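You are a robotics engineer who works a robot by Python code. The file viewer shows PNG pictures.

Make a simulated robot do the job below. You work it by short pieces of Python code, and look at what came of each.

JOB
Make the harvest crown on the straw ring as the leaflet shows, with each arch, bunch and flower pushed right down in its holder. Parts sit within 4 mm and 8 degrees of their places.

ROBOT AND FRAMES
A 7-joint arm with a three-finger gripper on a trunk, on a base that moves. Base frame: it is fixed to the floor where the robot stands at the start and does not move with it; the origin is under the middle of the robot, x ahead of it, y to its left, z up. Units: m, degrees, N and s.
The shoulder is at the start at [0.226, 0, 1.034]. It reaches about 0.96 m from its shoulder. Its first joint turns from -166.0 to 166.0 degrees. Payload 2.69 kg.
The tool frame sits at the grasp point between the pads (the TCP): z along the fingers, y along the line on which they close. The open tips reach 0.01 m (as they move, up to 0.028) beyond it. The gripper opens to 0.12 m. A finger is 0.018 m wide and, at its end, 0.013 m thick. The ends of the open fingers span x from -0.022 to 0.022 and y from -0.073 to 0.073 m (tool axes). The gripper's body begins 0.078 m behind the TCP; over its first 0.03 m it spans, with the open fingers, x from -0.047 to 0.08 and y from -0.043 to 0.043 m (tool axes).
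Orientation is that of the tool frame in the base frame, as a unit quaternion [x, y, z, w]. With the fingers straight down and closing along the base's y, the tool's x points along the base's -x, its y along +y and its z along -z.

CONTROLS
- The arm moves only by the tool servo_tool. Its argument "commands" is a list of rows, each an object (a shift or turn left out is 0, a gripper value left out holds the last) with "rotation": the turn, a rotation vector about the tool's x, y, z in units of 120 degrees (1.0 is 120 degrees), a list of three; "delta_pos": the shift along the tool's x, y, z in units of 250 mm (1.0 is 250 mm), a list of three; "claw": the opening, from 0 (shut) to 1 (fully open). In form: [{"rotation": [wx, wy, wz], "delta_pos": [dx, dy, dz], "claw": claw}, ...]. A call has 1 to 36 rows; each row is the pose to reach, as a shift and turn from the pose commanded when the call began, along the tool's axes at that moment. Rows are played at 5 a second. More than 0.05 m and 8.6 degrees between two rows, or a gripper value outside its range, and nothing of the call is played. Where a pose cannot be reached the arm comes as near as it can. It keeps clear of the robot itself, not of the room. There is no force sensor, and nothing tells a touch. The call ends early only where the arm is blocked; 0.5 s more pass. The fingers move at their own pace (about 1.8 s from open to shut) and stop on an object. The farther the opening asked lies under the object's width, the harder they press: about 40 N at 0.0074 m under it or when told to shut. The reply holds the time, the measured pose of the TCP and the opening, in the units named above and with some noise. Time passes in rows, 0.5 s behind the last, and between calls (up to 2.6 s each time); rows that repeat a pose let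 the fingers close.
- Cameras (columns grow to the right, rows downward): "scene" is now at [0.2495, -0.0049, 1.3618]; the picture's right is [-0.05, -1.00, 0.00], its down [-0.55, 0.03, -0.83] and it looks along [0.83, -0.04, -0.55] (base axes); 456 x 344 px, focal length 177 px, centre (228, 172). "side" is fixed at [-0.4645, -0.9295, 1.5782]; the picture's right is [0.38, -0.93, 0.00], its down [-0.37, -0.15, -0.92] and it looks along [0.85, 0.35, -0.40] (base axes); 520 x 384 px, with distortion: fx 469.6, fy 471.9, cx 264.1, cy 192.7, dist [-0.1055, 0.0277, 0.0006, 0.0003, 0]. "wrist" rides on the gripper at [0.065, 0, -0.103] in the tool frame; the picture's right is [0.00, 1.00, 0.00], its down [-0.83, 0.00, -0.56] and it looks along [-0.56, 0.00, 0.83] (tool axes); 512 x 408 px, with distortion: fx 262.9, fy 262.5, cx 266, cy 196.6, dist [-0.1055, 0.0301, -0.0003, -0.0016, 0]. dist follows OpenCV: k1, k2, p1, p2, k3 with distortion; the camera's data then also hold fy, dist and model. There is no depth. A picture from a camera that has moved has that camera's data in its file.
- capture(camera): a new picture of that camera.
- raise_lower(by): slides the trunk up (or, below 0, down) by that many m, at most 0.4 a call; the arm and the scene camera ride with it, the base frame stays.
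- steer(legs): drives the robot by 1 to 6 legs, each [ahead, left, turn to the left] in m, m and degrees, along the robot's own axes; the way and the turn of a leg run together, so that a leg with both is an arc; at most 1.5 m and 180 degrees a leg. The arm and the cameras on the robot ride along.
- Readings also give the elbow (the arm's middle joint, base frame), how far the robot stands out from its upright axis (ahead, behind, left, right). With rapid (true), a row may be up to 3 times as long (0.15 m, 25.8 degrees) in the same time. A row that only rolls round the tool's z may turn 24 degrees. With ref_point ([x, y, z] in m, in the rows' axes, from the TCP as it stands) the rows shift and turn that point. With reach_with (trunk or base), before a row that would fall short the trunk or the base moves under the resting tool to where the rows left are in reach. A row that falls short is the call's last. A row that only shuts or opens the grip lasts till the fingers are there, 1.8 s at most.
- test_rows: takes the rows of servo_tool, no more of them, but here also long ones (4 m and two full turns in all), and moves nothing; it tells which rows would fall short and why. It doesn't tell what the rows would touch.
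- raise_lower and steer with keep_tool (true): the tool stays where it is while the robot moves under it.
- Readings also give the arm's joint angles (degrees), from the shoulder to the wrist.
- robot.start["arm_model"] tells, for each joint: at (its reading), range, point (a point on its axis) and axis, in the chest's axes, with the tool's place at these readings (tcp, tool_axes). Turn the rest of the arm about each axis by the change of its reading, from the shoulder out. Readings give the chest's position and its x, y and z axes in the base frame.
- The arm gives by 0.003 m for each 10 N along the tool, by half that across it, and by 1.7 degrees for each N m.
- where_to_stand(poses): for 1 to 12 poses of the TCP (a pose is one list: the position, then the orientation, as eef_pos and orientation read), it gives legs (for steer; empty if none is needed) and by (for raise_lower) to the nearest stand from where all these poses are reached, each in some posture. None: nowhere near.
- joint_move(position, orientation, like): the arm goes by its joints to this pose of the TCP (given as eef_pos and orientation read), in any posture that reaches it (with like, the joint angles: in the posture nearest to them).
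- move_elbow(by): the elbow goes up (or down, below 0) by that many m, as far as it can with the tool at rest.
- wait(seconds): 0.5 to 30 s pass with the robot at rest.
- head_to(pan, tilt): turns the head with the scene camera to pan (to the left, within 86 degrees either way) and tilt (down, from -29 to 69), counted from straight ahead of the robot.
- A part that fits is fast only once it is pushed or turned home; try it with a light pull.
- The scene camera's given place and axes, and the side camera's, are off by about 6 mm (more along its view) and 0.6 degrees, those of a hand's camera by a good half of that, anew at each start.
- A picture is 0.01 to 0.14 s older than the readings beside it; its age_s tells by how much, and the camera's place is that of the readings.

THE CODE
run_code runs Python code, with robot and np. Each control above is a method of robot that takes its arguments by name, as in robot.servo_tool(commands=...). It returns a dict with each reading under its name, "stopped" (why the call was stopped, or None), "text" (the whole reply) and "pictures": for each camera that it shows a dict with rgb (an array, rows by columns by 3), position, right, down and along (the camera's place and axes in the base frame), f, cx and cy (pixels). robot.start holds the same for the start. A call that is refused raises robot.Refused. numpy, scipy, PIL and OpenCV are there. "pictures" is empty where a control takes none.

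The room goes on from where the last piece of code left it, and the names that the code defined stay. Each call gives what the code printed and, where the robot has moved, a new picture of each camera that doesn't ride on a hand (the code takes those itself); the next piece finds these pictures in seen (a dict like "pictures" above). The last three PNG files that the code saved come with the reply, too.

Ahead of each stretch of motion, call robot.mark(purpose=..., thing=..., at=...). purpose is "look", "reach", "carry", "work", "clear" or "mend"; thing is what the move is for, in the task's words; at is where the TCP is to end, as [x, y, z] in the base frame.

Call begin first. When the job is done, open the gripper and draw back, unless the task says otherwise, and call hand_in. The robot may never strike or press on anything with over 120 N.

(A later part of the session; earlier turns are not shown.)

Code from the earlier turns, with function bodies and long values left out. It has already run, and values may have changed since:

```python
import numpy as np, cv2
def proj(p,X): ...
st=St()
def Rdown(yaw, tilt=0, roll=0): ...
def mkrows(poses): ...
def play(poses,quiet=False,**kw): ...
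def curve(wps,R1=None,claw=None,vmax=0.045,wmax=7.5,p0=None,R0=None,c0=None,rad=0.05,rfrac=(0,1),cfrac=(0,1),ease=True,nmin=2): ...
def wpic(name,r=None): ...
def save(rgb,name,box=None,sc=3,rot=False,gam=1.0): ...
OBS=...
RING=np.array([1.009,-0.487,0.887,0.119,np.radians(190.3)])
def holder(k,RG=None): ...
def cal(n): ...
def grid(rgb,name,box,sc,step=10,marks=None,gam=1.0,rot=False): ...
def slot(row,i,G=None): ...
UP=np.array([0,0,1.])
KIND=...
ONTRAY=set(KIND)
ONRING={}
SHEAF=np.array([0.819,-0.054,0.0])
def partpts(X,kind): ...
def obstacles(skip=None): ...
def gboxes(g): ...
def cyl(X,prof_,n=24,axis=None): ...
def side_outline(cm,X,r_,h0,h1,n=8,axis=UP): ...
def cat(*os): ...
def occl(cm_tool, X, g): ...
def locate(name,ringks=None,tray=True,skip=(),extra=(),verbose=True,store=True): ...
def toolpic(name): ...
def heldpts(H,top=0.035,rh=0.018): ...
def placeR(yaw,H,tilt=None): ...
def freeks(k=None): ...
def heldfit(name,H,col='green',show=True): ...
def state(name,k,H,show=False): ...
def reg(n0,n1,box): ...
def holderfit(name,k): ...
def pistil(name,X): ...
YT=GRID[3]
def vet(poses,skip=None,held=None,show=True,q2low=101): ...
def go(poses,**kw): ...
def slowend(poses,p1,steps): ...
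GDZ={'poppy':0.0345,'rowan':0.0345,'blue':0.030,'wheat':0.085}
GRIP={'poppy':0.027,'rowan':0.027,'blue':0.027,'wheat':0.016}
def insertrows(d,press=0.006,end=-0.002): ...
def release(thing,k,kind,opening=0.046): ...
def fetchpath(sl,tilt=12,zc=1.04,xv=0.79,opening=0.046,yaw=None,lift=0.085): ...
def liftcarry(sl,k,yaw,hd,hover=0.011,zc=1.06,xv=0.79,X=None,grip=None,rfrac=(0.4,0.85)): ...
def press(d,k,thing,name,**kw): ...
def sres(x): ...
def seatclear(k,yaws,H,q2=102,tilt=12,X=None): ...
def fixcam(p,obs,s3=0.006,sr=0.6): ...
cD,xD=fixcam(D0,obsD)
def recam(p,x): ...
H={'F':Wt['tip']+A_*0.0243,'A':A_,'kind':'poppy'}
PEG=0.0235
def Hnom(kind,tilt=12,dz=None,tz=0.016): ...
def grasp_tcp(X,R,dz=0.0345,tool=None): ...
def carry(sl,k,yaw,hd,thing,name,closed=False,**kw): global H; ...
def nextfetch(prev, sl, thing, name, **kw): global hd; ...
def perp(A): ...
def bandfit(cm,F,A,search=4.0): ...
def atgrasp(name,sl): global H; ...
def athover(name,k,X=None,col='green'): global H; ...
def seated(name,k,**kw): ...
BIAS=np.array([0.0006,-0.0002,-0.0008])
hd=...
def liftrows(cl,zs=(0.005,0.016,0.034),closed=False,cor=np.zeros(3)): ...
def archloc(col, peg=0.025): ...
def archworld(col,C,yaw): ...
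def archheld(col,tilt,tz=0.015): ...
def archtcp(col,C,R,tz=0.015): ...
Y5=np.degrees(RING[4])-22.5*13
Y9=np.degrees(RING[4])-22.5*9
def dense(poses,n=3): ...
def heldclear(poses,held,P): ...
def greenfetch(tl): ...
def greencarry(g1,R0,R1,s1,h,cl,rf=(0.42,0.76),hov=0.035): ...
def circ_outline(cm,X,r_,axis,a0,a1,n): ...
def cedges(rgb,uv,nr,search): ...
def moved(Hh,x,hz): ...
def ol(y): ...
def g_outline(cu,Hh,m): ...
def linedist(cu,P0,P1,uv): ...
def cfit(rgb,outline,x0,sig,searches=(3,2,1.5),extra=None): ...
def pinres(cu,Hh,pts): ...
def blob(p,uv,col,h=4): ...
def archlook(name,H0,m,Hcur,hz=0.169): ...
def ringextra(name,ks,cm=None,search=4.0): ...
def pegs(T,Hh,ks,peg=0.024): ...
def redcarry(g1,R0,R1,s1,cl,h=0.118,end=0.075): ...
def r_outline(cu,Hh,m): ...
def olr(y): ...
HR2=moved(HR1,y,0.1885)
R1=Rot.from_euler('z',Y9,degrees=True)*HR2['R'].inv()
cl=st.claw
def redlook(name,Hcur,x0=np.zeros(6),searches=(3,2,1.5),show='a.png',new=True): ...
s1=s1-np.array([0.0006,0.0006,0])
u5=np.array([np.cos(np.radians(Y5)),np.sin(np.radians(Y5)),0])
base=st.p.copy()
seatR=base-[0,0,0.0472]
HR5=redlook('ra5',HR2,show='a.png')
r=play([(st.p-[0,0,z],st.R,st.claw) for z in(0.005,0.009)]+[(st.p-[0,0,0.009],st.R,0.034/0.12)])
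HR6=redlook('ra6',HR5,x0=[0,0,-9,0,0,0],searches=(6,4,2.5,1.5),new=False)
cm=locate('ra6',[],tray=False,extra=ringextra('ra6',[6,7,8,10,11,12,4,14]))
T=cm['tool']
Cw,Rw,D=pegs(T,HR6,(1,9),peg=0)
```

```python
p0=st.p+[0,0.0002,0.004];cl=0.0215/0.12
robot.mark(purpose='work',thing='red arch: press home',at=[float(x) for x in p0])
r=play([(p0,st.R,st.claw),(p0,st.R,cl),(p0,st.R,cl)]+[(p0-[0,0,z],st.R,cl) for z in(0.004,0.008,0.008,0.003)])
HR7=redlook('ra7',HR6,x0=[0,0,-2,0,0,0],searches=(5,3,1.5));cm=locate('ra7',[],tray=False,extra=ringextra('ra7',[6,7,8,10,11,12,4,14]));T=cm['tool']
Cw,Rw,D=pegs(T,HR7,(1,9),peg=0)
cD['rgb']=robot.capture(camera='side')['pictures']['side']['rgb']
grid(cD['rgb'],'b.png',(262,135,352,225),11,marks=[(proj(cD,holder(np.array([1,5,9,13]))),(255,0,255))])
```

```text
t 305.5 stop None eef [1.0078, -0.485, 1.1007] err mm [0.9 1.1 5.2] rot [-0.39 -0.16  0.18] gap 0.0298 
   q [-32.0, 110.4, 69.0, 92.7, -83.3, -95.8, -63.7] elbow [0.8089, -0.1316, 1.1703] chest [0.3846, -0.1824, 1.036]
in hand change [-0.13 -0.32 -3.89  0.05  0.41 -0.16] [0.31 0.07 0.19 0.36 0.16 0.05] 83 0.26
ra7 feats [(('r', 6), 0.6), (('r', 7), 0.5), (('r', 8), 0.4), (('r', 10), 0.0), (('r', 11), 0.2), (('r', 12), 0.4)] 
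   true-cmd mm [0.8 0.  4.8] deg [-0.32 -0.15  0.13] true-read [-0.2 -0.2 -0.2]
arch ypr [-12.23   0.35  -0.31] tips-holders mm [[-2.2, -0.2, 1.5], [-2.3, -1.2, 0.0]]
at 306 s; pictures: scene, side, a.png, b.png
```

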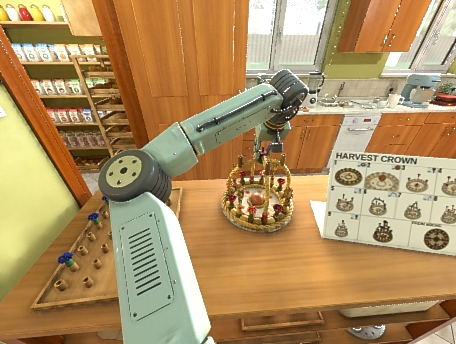

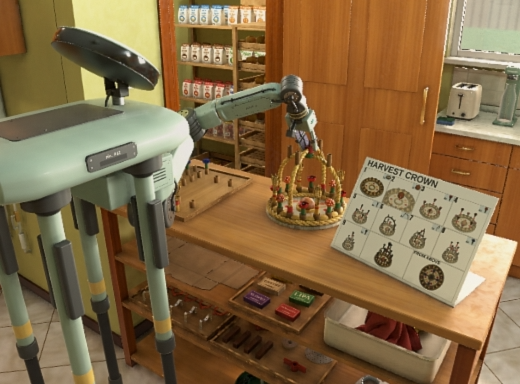

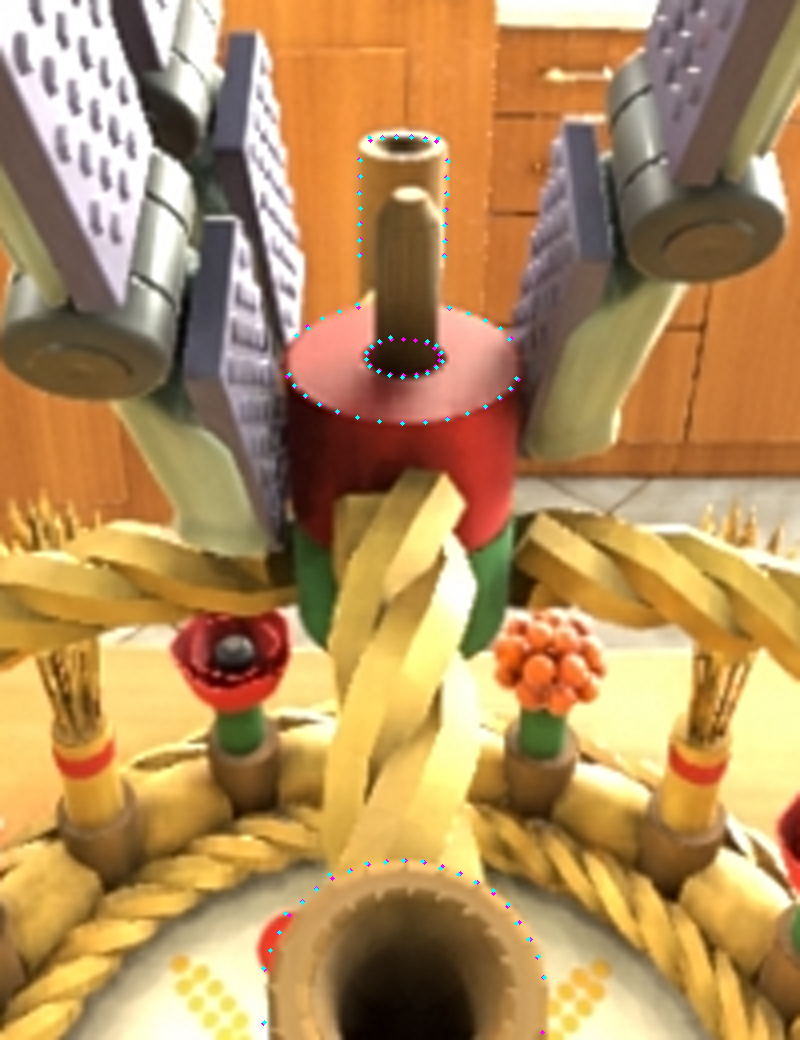

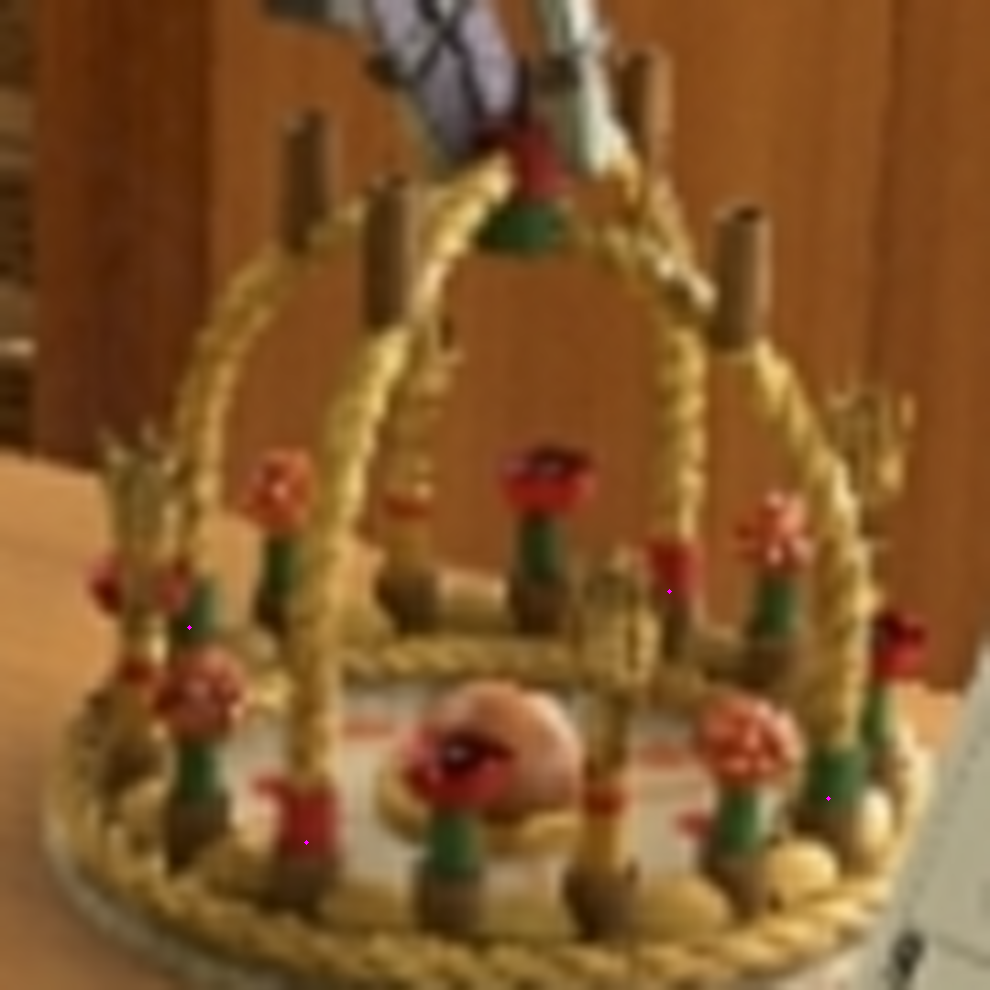

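```python
OBS['red']=archworld('red',RING[:3],Y9)
u9=np.array([np.cos(np.radians(Y9)),np.sin(np.radians(Y9)),0])
BH={'right':RING[:3]+0.0778*u5+[0,0,0.186],'left':RING[:3]-0.0778*u5+[0,0,0.186],'far':RING[:3]+0.0776*u9+[0,0,0.2012],'near':RING[:3]-0.0776*u9+[0,0,0.2012]}
GDZ['blue']=0.031;GRIP['blue']=0.0275;TB=26
def bluefetch(sl,tilt=TB,lift=0.055,opening=0.048,via=None,R=None):
    R=R or Rdown(YT,tilt);g1=grasp_tcp(slot(*sl),R,GDZ['blue'])
    w=[st.p+[0,0,lift]]+(via or [])+[[(st.p[0]+g1[0])/2,-0.28,max(1.12,st.p[2]+lift-0.02)],[g1[0],g1[1]-0.01,1.0],g1+[0,0,0.045]]
    ps=curve(w,R,claw=opening/0.12,c0=opening/0.12,rad=[0.03]+[0.1]*(len(w)-3)+[0.04],rfrac=(0.25,0.7),vmax=0.048)
    return slowend(ps,g1,(0.024,0.009,0.0)),g1
def bluenext(thingprev,sl,thing,name,**kw):
    global hd
    a1,g1=bluefetch(sl,**kw);b_=vet(a1[1:],sl);t=robot.test_rows(commands=mkrows(a1))['text'];print(t)
    if min(v[0] for v in b_.values())<0.003 or 'every row' not in t: print('NOT RUN');return False
    robot.mark(purpose='clear',thing=thingprev,at=[float(x) for x in st.p]);play([(st.p,st.R,a1[0][2])],quiet=True)
    robot.mark(purpose='reach',thing=thing,at=[float(x) for x in g1]);r=go(a1);hd=atgrasp(name,sl);return True
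def autofeat_noleg(): pass
LEG=[]
sl=(1,4);bluenext('red arch',sl,'first blue cornflower','b1at')
```

```text
rows 18 {'arm': (0.09, 'wrist', 17), 'grip': (0.012, 'stip', 0), 'low': (0.08, 'elbow', 3)} q end [-88.  80.  65.  86. -78. -88.   3.] q4 83..100 q6min -99 q7 -59..3
every row is in reach
t 310.5 stop None eef [1.0454, 0.1102, 0.9138] err mm [-0.2  0.4 -2. ] rot [-0.05  0.02  0.3 ] gap 0.0482 
   q [-87.9, 79.3, 64.5, 86.0, -77.6, -88.2, 2.5] elbow [0.6089, 0.1279, 0.9856] chest [0.3852, -0.1827, 1.0375]
b1at feats [((1, 6), 0.4), ((1, 4), 0.1)] 
   true-cmd mm [-1.2 -0.2 -2.4] deg [-0.05  0.07  0.28] true-read [-0.4 -0.2 -0.7]
foot vs slot [-0.9  0.2  0. ] 29 0.32
head in tool [-1.2  0.4 10.9]
at 311 s; pictures: scene, side, a.png
```

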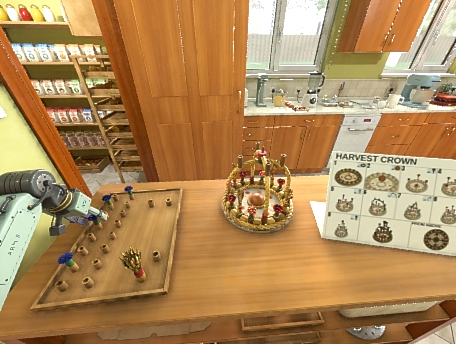

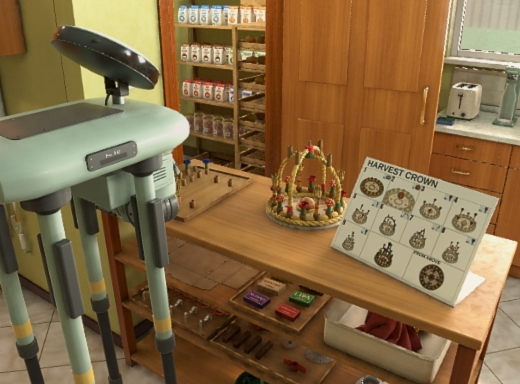

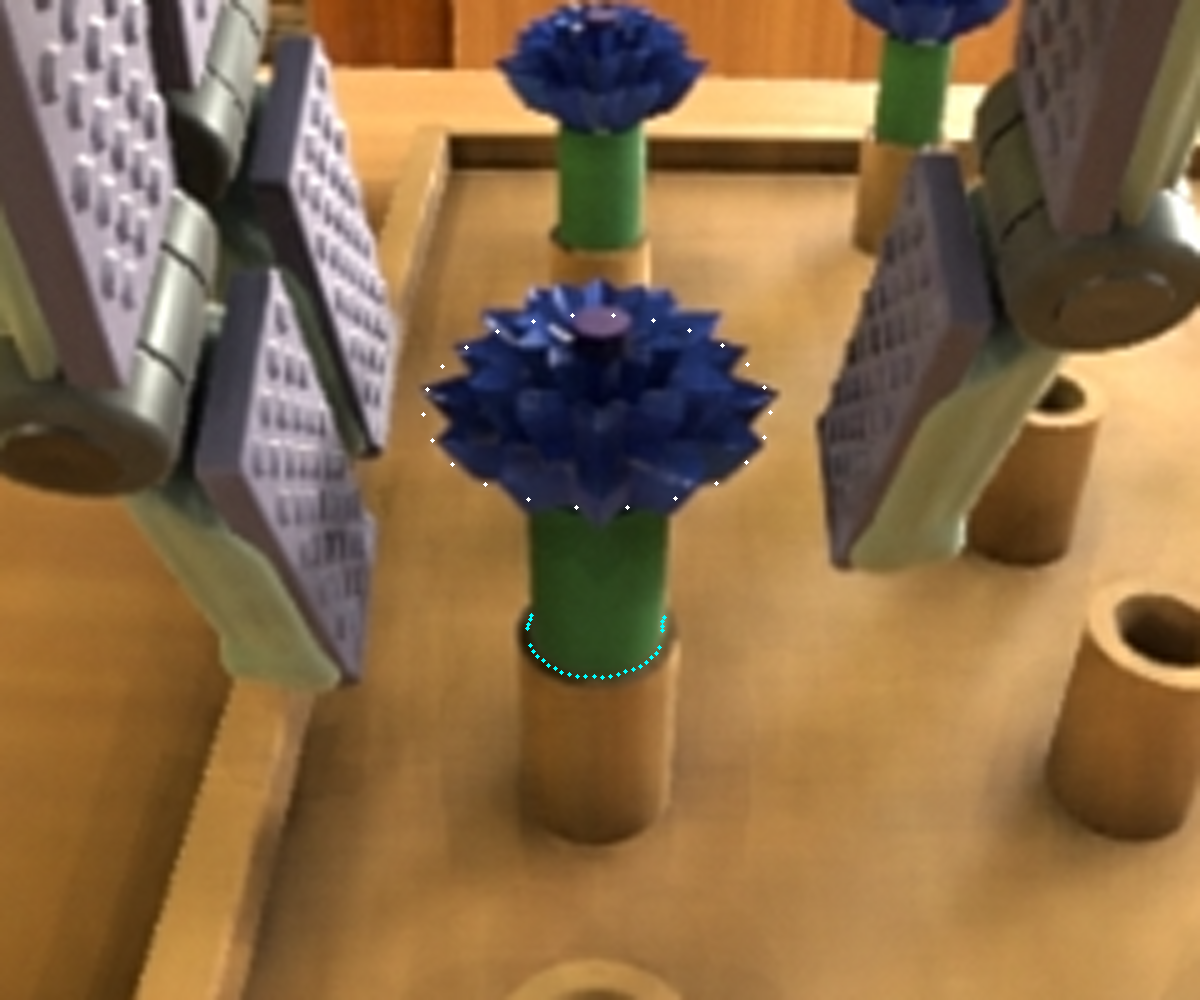

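```python
def bluecarry(key,closed=False,hover=0.009,yaw=-12,over=1.205,cor=np.zeros(3)):
    cl=GRIP['blue']/0.12;ps,g0=liftrows(cl,closed=closed,cor=cor);H1=dict(H);H1['F']=H['F']-cor
    tilt=np.degrees(np.arccos(-st.R.apply([0,0,1])[2]));R=placeR(yaw,H1,tilt);hp=BH[key]+[0,0,PEG+hover]-R.apply(H1['F'])
    w=[[g0[0]-0.004,g0[1],1.0]]
    if key=='right': w+=[[1.03,-0.33,over],[hp[0],hp[1],over]]
    else: w+=[[(hp[0]*3+g0[0])/4,hp[1]+0.15,hp[2]+0.035],[hp[0],hp[1],hp[2]+0.04]]
    return ps+curve(w+[hp+[0,0,0.01]],R,p0=ps[-1][0],c0=cl,rad=[0.04,0.08,0.03],rfrac=(0.3,0.8),vmax=0.048)+[(hp,R,cl)],H1,hp
robot.mark(purpose='carry',thing='first blue cornflower',at=[float(x) for x in BH['right']+[0,0,0.042]])
r=play([(st.p,st.R,GRIP['blue']/0.12)])
p=wpic('b1cl');x,E1,med=heldfit('b1cl',H);print(x*1000,len(E1),med)
grid(p['rgb'],'a.png',(146,60,386,260),4,marks=[E1],rot=True)
a3,H1,hp=bluecarry('right',closed=True);vet(a3[2:],sl,heldpts(H1,0.031));print(heldclear(a3[2:-2],heldpts(H1,0.031),obstacles(sl)),robot.test_rows(commands=mkrows(a3))['text'])
```

```text
t 312.1 stop None eef [1.0451, 0.1101, 0.9151] err mm [-0.5  0.3 -0.7] rot [-0.05  0.02  0.3 ] gap 0.0332 
   q [-88.2, 80.5, 65.3, 85.9, -78.9, -87.5, 2.2] elbow [0.6052, 0.1307, 0.9894] chest [0.3855, -0.1819, 1.034]
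[ 0.0933 -0.1966] 29 0.4347163450157101
rows 20 {'arm': (0.12, 'wrist', 0), 'grip': (0.042, 'dtip', 19), 'held': (0.005, '', 19), 'low': (0.107, 'elbow', 8)} q end [ -14.  113.   68.   73.  -83. -105.  -60.] q4 65..94 q6min -108 q7 -60..2
(np.float64(0.029), 14.666666666666666) every row is in reach
at 312 s; pictures: scene, side, a.png
```

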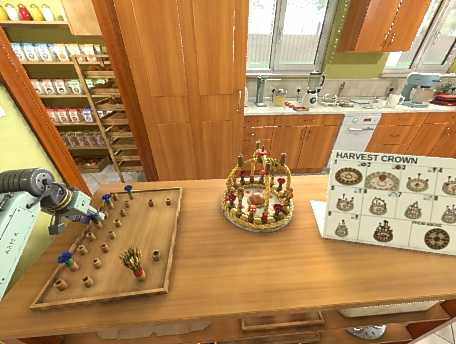

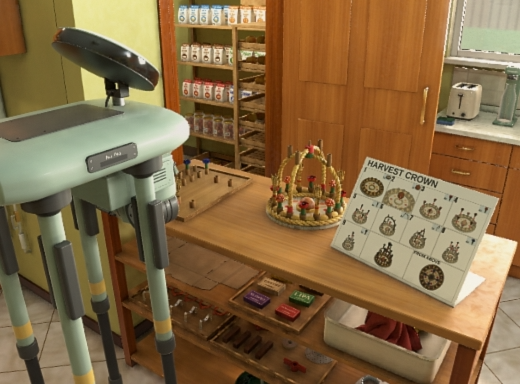

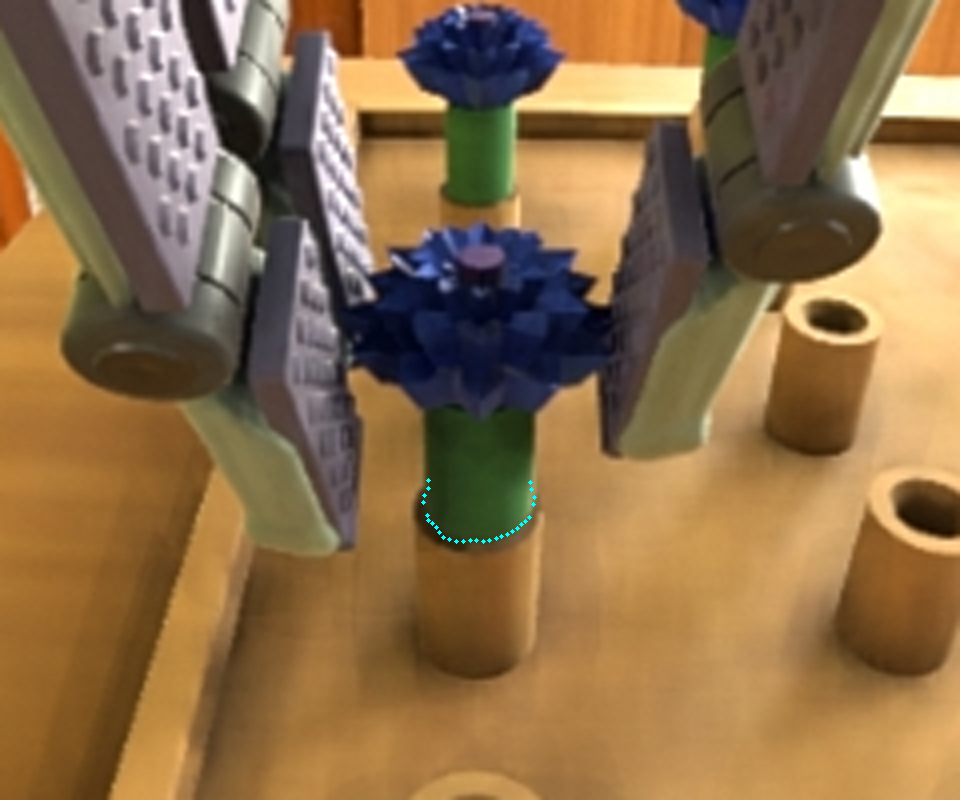

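```python
def topfit(cm,X,sides=True,searches=(5,3,1.5),front=True):
    def ol(y):
        P=X+np.r_[y*1e-3,0];o=[side_outline(cm,P,0.0083,-0.016,-0.002,7)]
        o+=[circ_outline(cm,P,0.0083,UP,95,140,4),circ_outline(cm,P,0.0083,UP,220,265,4)]
        if front: o+=[circ_outline(cm,P,0.0080,UP,-70,70,9),circ_outline(cm,P,0.0054,UP,-70,70,9)]
        return cat(*o)
    y,E,med,sd=cfit(cm['rgb'],ol,np.zeros(2),np.array([3,3.]),searches=searches);return X+np.r_[y*1e-3,0],E,med
def bluehover(name,key):
    global H
    p=wpic(name);cm=locate(name,[],tray=False,extra=ringextra(name,[k for k in ONRING]));T=cm['tool']
    X,E2,med2=topfit(cm,BH[key]);print('holder seen vs model',((X-BH[key])*1000).round(1),len(E2),round(med2,2))
    e1,e2=perp(H['A']);x,E1,med=heldfit(name,H);print('foot moved',(x*1000).round(2),len(E1),round(med,2),'gap',st.r['finger_gap'])
    H['F1']=H['F']+x[0]*e1+x[1]*e2
    tip=T[0]+T[1].apply(H['F1']-PEG*H['A']);d=tip-X;err=T[0]-st.p;d2=d-0.5*(err-BIAS);print('tip-holder mm',(d*1000).round(1),'expected',(d2*1000).round(1))
    grid(p['rgb'],'a.png',(206,30,336,220),6,marks=[E1,(E2,(255,0,255)),(proj(cm,cyl(X,[(0.0083,0)])),(0,0,255)),(proj(cm,cyl(tip,[(0.0025,0)],12)),(255,255,255))],rot=True)
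    save(p['rgb'],'b.png',None,1.5,rot=True);return d2
r=go(a3);H=H1;ONTRAY.discard(sl);d=bluehover('b1hov','right')
```

```text
t 316.8 stop None eef [0.9949, -0.5623, 1.1454] err mm [2.4 0.8 0.7] rot [-0.02  0.02  0.08] gap 0.0332 
   q [-15.4, 114.9, 70.6, 73.0, -85.7, -102.7, -60.1] elbow [0.804, -0.23, 1.1961] chest [0.3841, -0.1816, 1.0352]
b1hov feats [(('r', 12), 0.5), (('r', 7), 12.1)] 
   true-cmd mm [1.7 1.2 0.2] deg [-0.03  0.04  0.18] true-read [-0.9  0.4 -0. ]
holder seen vs model [-0.5 -0.5  0. ] 40 0.2
foot moved [ 0.69 -0.48] 29 0.14 gap 0.0332
tip-holder mm [2.7 1.1 9.2] expected [2.2 0.4 8.7]
at 317 s; pictures: scene, side, a.png, b.png
```

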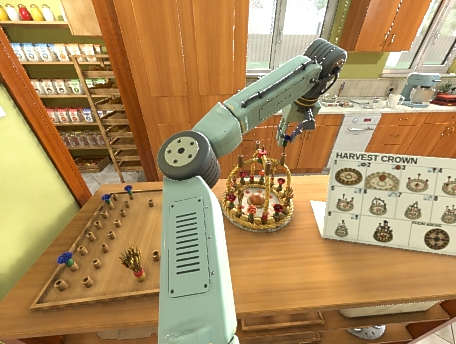

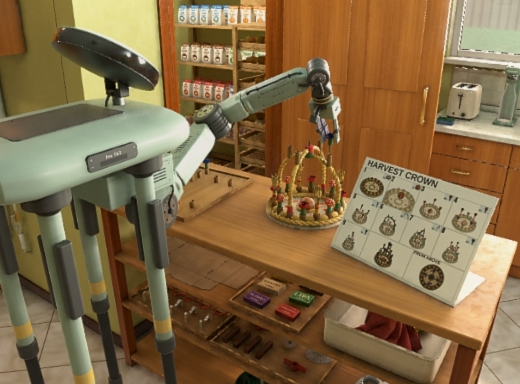

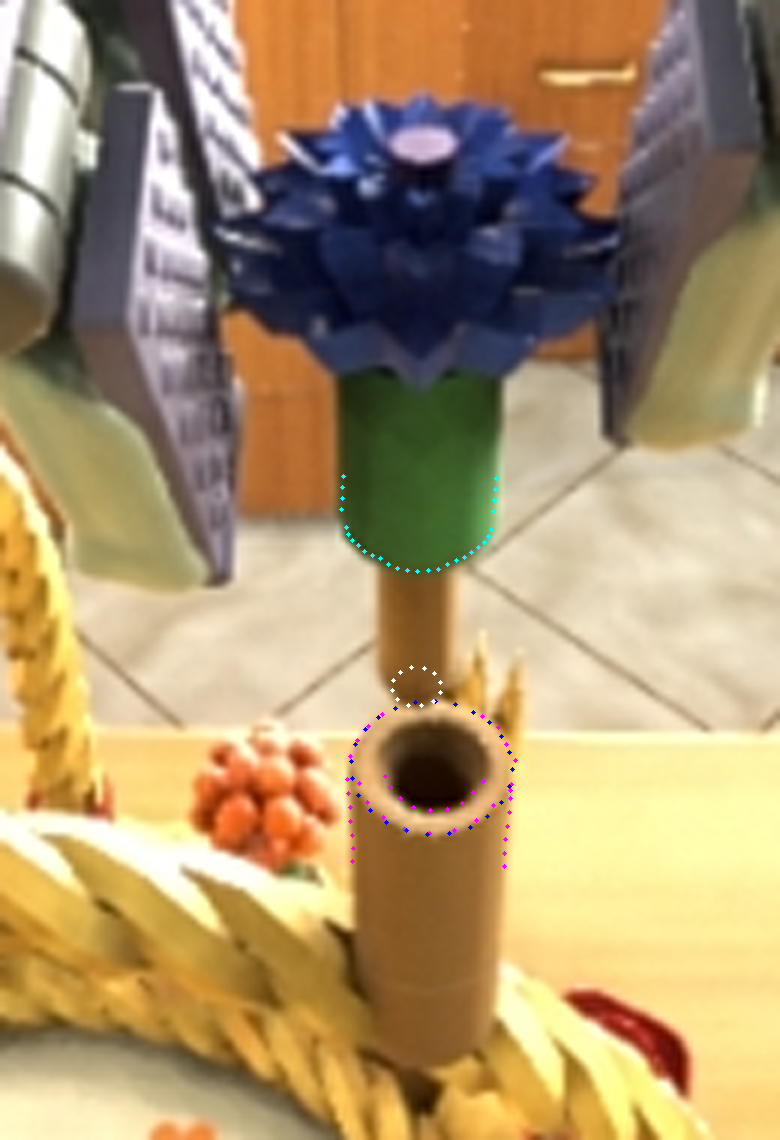

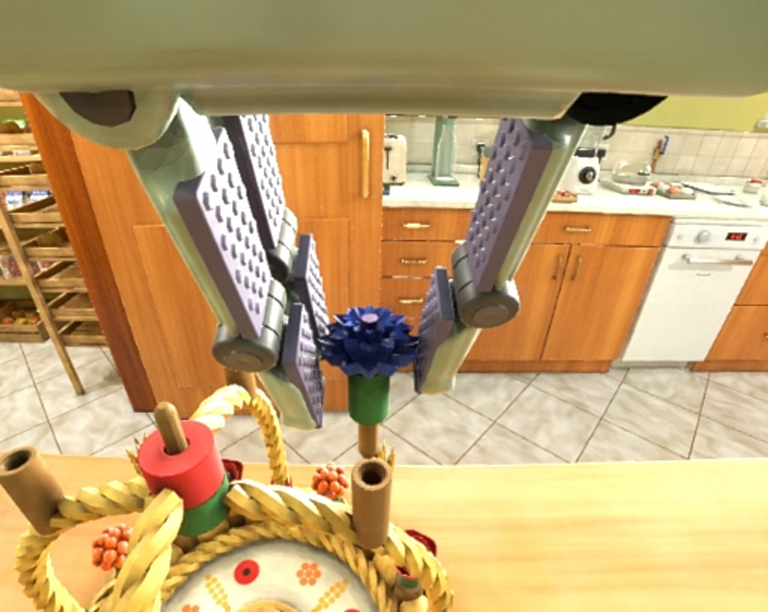

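```python
def bluepress(d,key,thing,name):
    rows,seat=insertrows(d,press=0.0045)
    robot.mark(purpose='work',thing=thing+': press home',at=[float(x) for x in seat]);r=play(rows)
    p=wpic(name);cm=cal(name);T=cm['tool'];print('foot by hand vs model',((T[0]+T[1].apply(H['F1'])-BH[key])*1000).round(1))
    grid(p['rgb'],'a.png',(206,30,336,220),6,rot=True)
    OBS['blue_'+key]=partpts(BH[key],'blue')
def obstacles(skip=None):
    P=[v for k,v in OBS.items() if k!=skip]
    P+=[partpts(slot(*s_),KIND[s_]) for s_ in ONTRAY if s_!=skip]+[partpts(holder(k),kd) for k,kd in ONRING.items() if k!=skip]
    if SHEAF is not None:
        th=np.linspace(0,2*np.pi,12,endpoint=False);P+=[SHEAF+np.c_[r_*np.cos(th),r_*np.sin(th),z+0*th] for r_,z in[(0.018,0.957),(0.014,0.93),(0.005,0.9)]]
    return np.vstack(P)
print(list(OBS))
bluepress(np.array([0.0025,0.0007,0.009]),'right','first blue cornflower','b1pr')
```

```text
['leaf', 'fl', 'green', 'red']
t 319.1 stop None eef [0.9907, -0.5626, 1.1139] err mm [0.7 1.2 3.7] rot [-0.03 -0.09  0.08] gap 0.0332 
   q [-17.2, 112.3, 71.6, 78.5, -84.9, -100.8, -63.5] elbow [0.8137, -0.2175, 1.1845] chest [0.3846, -0.1829, 1.0366]
foot by hand vs model [-0.6  0.3  1.6]
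at 319 s; pictures: scene, side, a.png
```

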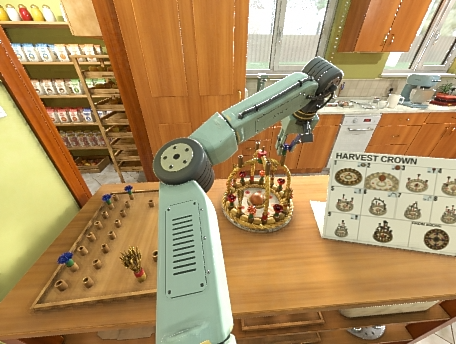

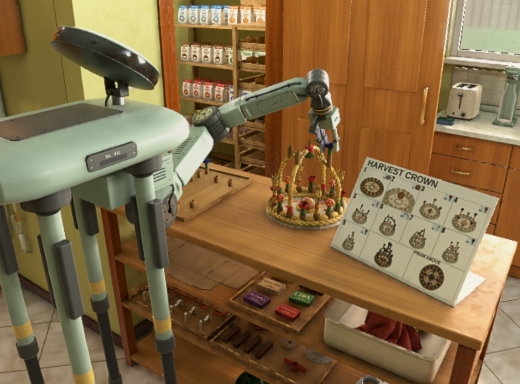

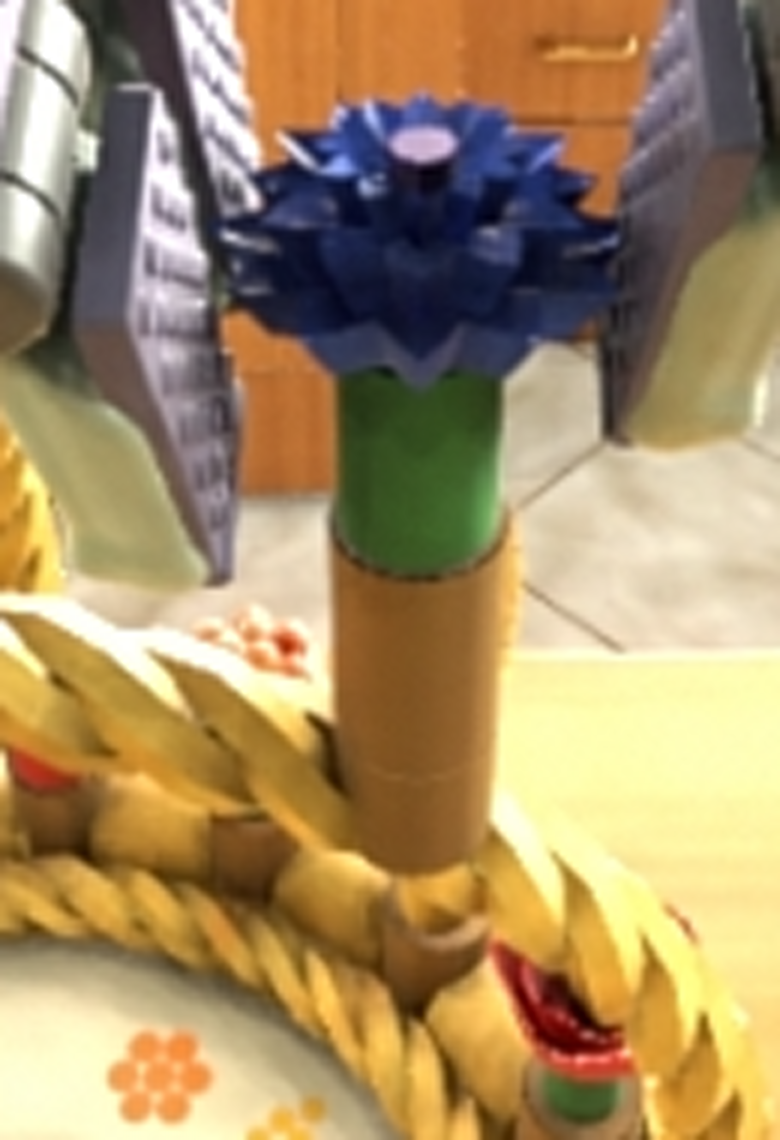

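```python
OBS.pop('fl');sl=(0,7);bluenext('first blue cornflower',sl,'second blue cornflower','b2at',lift=0.06,via=[[1.03,-0.42,1.17]])
```

```text
rows 19 {'arm': (0.051, 'elbow', 18), 'grip': (0.014, 'dkn', 18), 'low': (0.079, 'elbow', 7)} q end [-64.  86.  68.  62. -76. -82.   1.] q4 59..81 q6min -104 q7 -58..2
every row is in reach
t 324.2 stop None eef [1.1819, 0.0222, 0.9152] err mm [-0.8 -0.2 -0.6] rot [-0.07  0.14 -0.06] gap 0.0472 
   q [-64.7, 87.0, 68.7, 62.0, -77.4, -81.3, 1.1] elbow [0.7304, 0.0539, 1.0281] chest [0.3851, -0.1828, 1.0342]
b2at feats [((0, 7), 0.7), ((1, 6), 0.3)] 
   true-cmd mm [-0.4  0.3 -1.7] deg [-0.02  0.18 -0.11] true-read [ 0.4  0.1 -1. ]
foot vs slot [-0.7  0.   0. ] 29 0.33
head in tool [-0.5 -0.3 11.3]
at 324 s; pictures: scene, side, a.png
```

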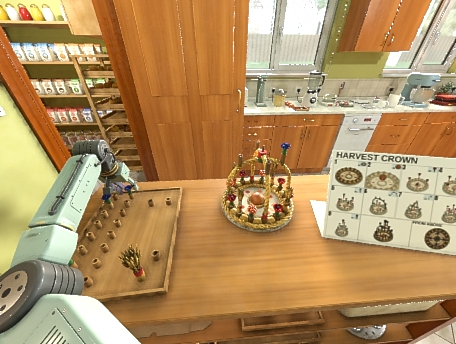

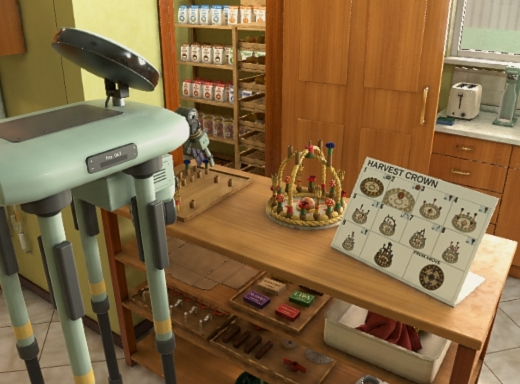

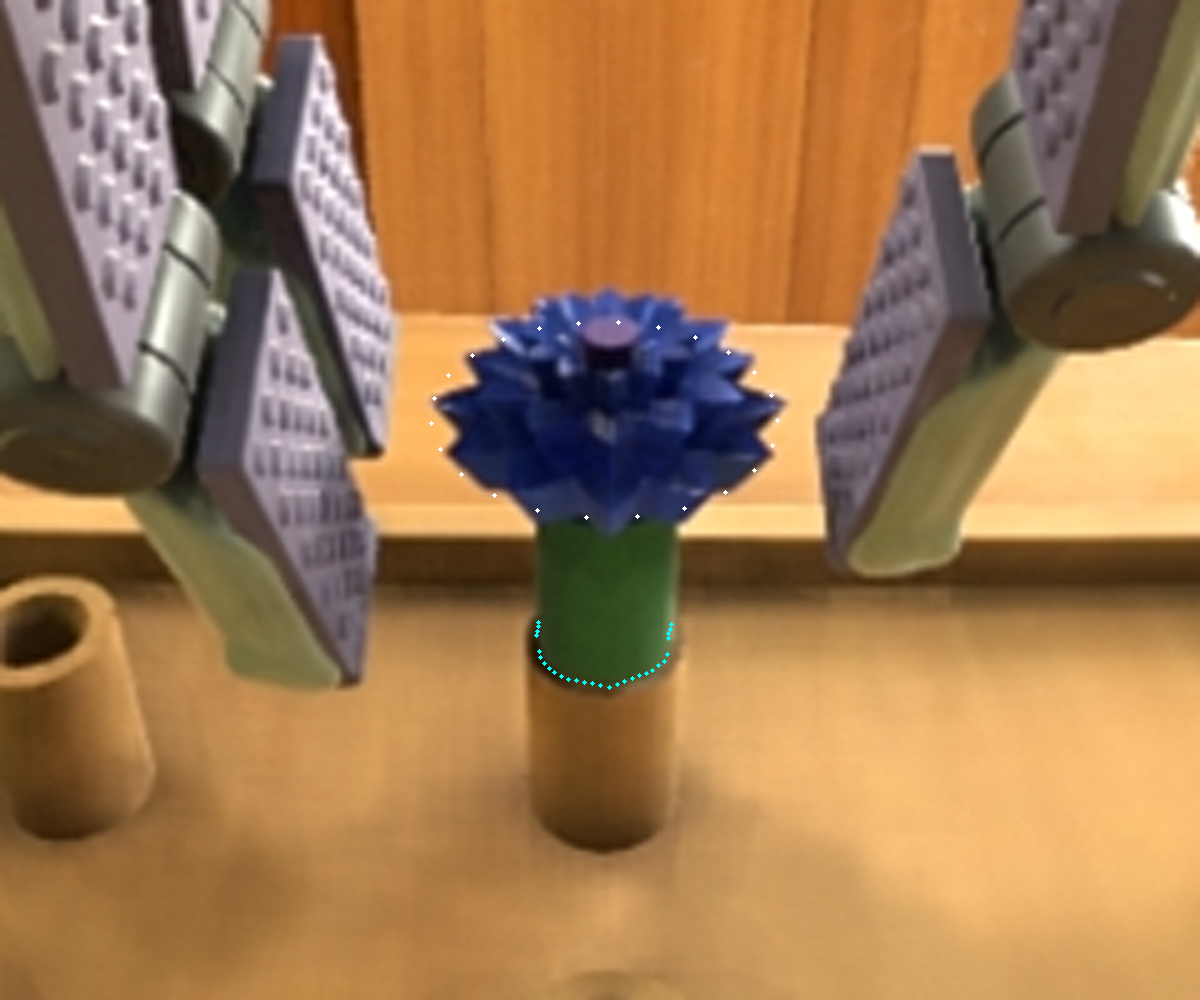

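```python
def bluego(sl,key,thing,name,**kw):
    global H
    a3,H1,hp=bluecarry(key,**kw);b_=vet(a3[4:]+[(hp-[0,0,0.037],a3[-1][1],a3[-1][2])],sl);hc=heldclear(a3[4:-2],heldpts(H1,0.031),obstacles(sl));t=robot.test_rows(commands=mkrows(a3))['text'];print(hc,t)
    if min(v[0] for v in b_.values())<0.005 or hc[0]<0.012 or 'every row' not in t: print('NOT RUN');return None
    robot.mark(purpose='carry',thing=thing,at=[float(x) for x in hp-[0,0,0.033]])
    r=go(a3);H=H1;ONTRAY.discard(sl);return bluehover(name,key)
_re=ringextra
def ringextra(name,ks,cm=None,search=4.0):
    cm=cm or cal(name);return [f for f in _re(name,ks,cm,search) if np.linalg.norm(proj(cm,f[1])-f[2])<3.5]
d=bluego(sl,'far','second blue cornflower','b2hov')
```

```text
rows 18 {'arm': (0.056, 'elbow', 0), 'grip': (0.013, 'dtip', 17), 'low': (0.076, 'elbow', 7)} q end [ -19.  110.   69.   64.  -80. -100.  -46.] q4 52..71 q6min -103 q7 -46..2
(np.float64(0.033), 14.0) every row is in reach
t 329.3 stop None eef [1.0869, -0.5005, 1.1614] err mm [1.8 2.  0.8] rot [-0.02 -0.32  0.33] gap 0.0329 
   q [-16.7, 114.3, 70.3, 57.6, -82.0, -100.5, -43.2] elbow [0.8083, -0.2194, 1.1923] chest [0.3846, -0.1824, 1.0355]
b2hov feats [] 
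   true-cmd mm [1.1 1.2 0.9] deg [-0.09 -0.25  0.3 ] true-read [0. 0. 0.]
holder seen vs model [1.  0.1 0. ] 40 0.17
foot moved [0.5  0.11] 29 0.32 gap 0.0329
tip-holder mm [ 0.9  1.  10. ] expected [0.6 0.3 9.1]
at 329 s; pictures: scene, side, a.png, b.png
```

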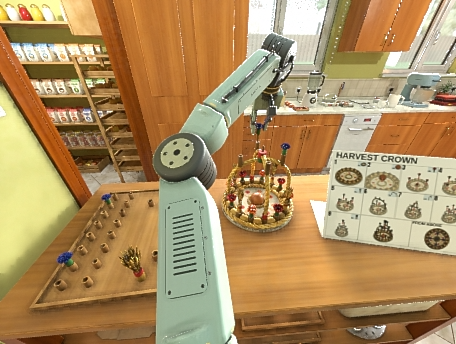

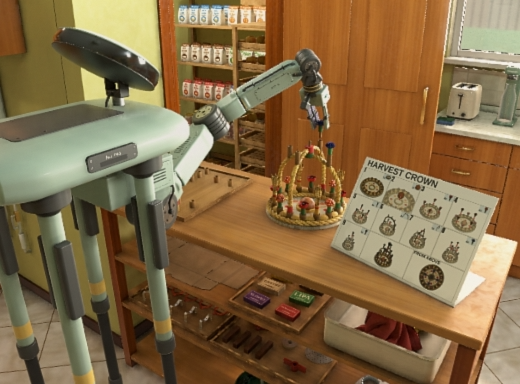

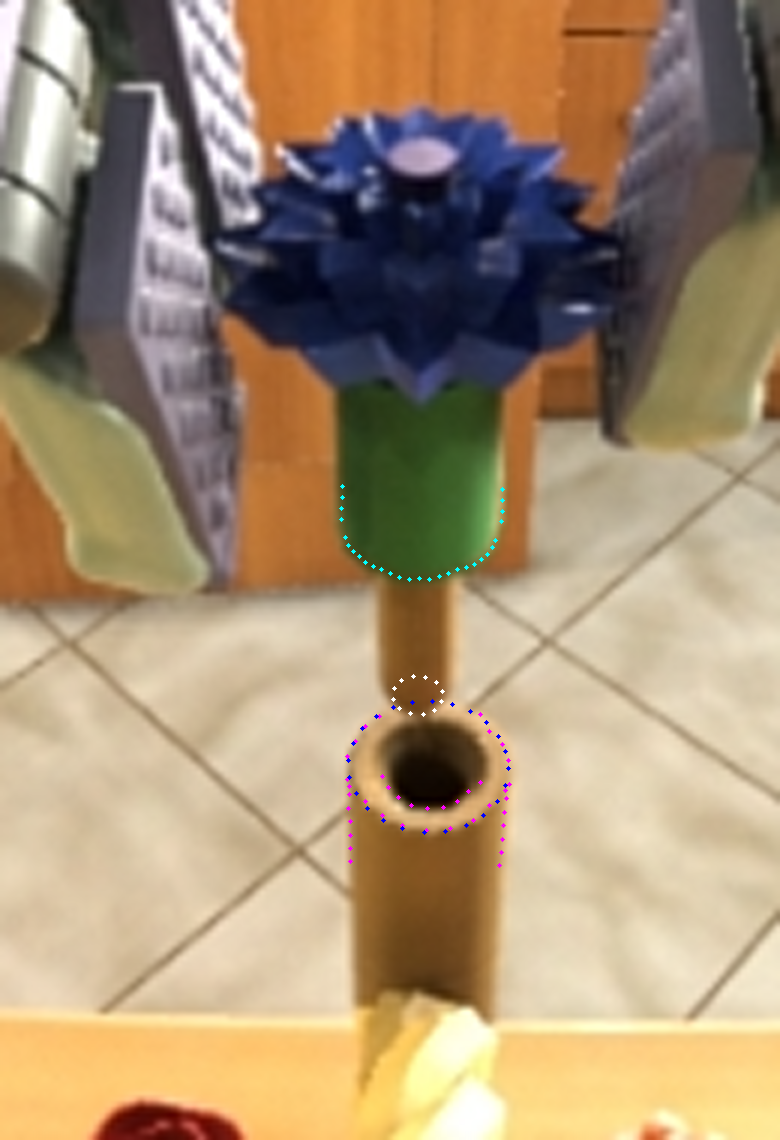

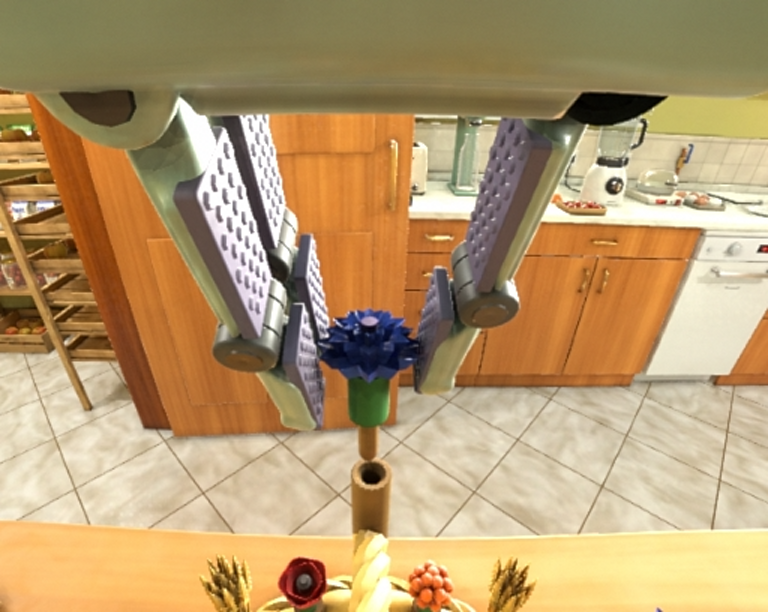

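```python
bluepress(np.array([0.0009,0.0006,0.009]),'far','second blue cornflower','b2pr')
```

```text
t 331.3 stop None eef [1.0839, -0.5016, 1.13] err mm [-0.3  1.5  3.9] rot [-0.11 -0.31  0.2 ] gap 0.0329 
   q [-19.0, 110.9, 70.0, 63.8, -80.7, -99.2, -46.4] elbow [0.8158, -0.2057, 1.174] chest [0.3842, -0.1822, 1.0355]
foot by hand vs model [-0.1  0.4  1.8]
at 331 s; pictures: scene, side, a.png
```

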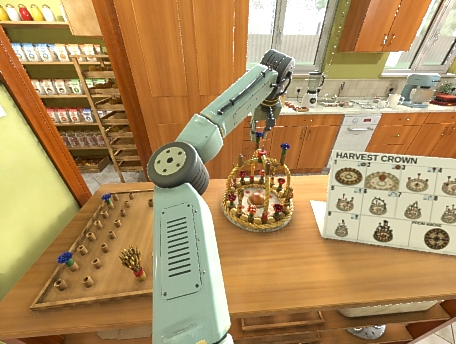

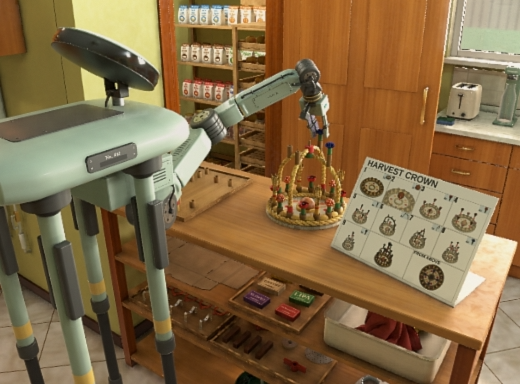

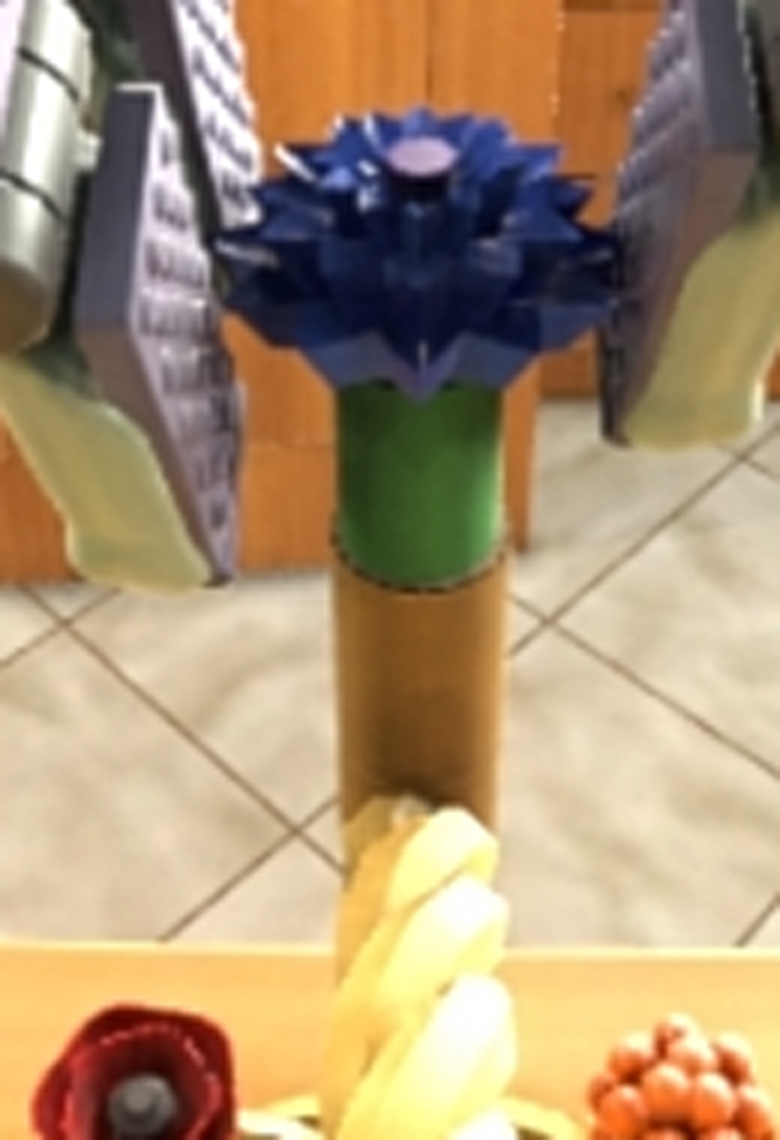

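```python
sl=(1,6);bluenext('second blue cornflower',sl,'third blue cornflower','b3at',lift=0.055)
```

```text
rows 18 {'arm': (0.087, 'elbow', 8), 'grip': (0.023, 'stip', 0), 'low': (0.079, 'elbow', 6)} q end [-72.  85.  65.  63. -77. -84.   8.] q4 57..75 q6min -102 q7 -41..8
every row is in reach
t 336.3 stop None eef [1.145, 0.0932, 0.9154] err mm [ 0.7 -0.5 -0.4] rot [-0.47  0.06  0.08] gap 0.0485 
   q [-71.6, 85.0, 65.3, 62.9, -77.6, -83.5, 7.7] elbow [0.6996, 0.0833, 1.0167] chest [0.3856, -0.182, 1.033]
b3at feats [((1, 6), 0.3)] 
   true-cmd mm [ 0.4 -0.9 -0.7] deg [-0.45 -0.    0.09] true-read [-0.5 -0.4 -0.4]
foot vs slot [-0.8  0.5  0. ] 29 0.23
head in tool [ 0.9  1.3 11.8]
at 336 s; pictures: scene, side, a.png
```

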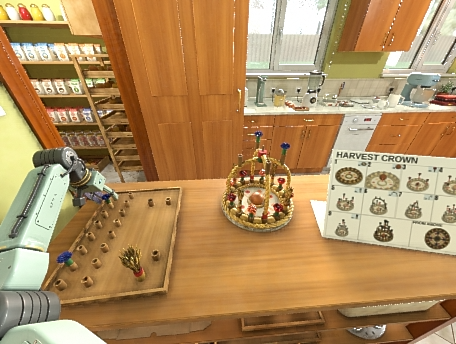

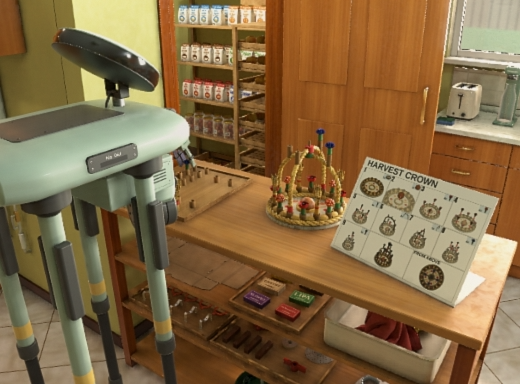

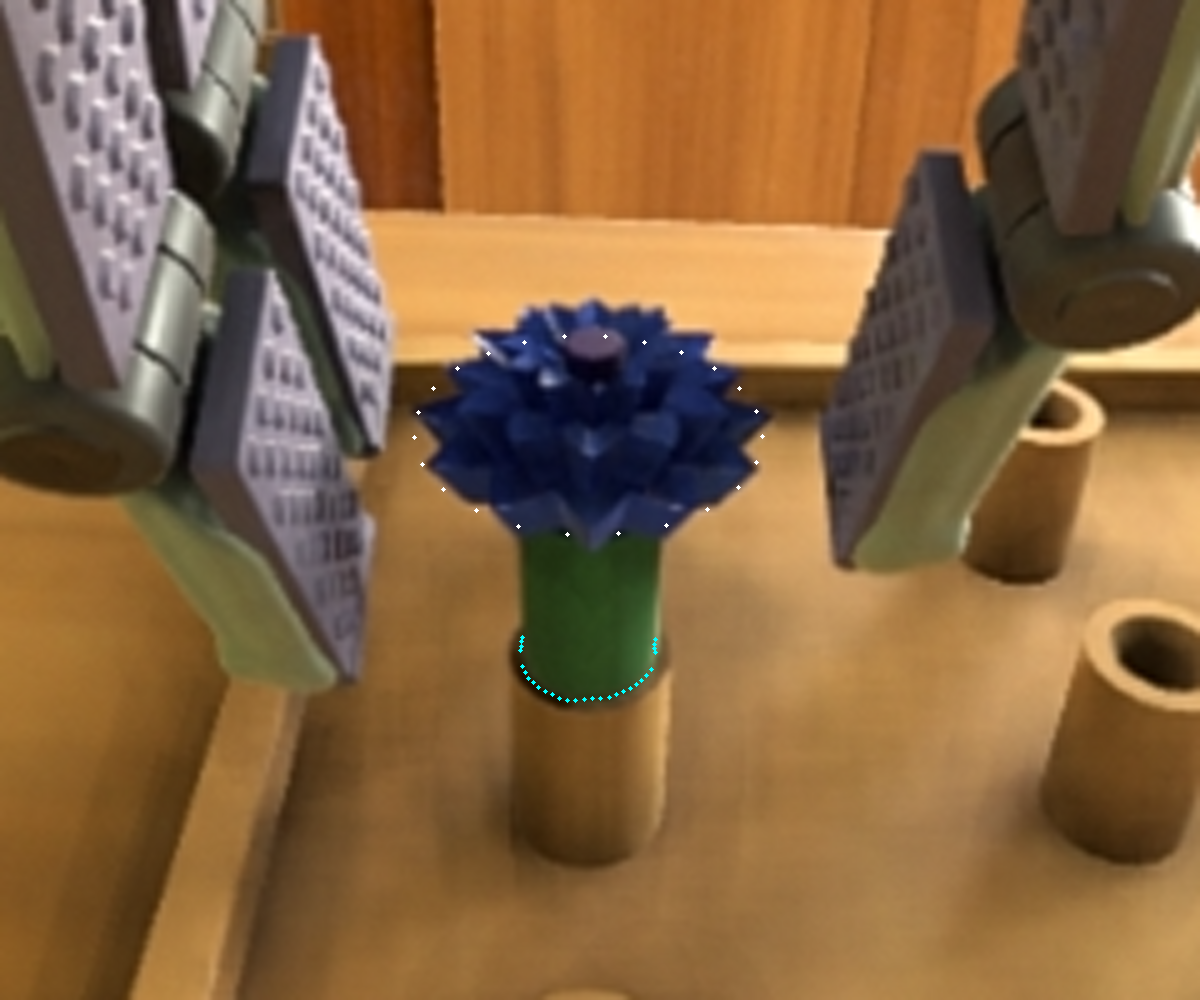

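```python
d=bluego(sl,'near','third blue cornflower','b3hov')
```

```text
rows 19 {'arm': (0.091, 'elbow', 0), 'grip': (0.012, 'dtip', 18), 'low': (0.091, 'elbow', 9)} q end [ -34.  112.   62.   99.  -92. -104.  -69.] q4 60..99 q6min -108 q7 -69..8
(np.float64(0.034), 15.0) every row is in reach
t 341.7 stop None eef [0.9348, -0.471, 1.1624] err mm [0.7 0.9 0.8] rot [-0.35  0.03  0.15] gap 0.0323 
   q [-34.2, 117.9, 62.2, 93.5, -96.6, -103.2, -66.8] elbow [0.7835, -0.125, 1.2187] chest [0.384, -0.1829, 1.0341]
b3hov feats [(('r', 8), 0.3), (('r', 12), 0.5), (('r', 6), 0.7), (('r', 10), 0.2), (('r', 7), 0.4), (('r', 11), 0.1)] 
   true-cmd mm [-0.2  0.6  0.7] deg [-0.25  0.12  0.22] true-read [-0.7  0.3 -0.4]
holder seen vs model [ 0.  -0.5  0. ] 40 0.36
foot moved [ 0.69 -1.48] 26 0.42 gap 0.0323
tip-holder mm [ 0.1 -0.8  9.7] expected [ 0.5 -1.2  9. ]
at 342 s; pictures: scene, side, a.png, b.png
```

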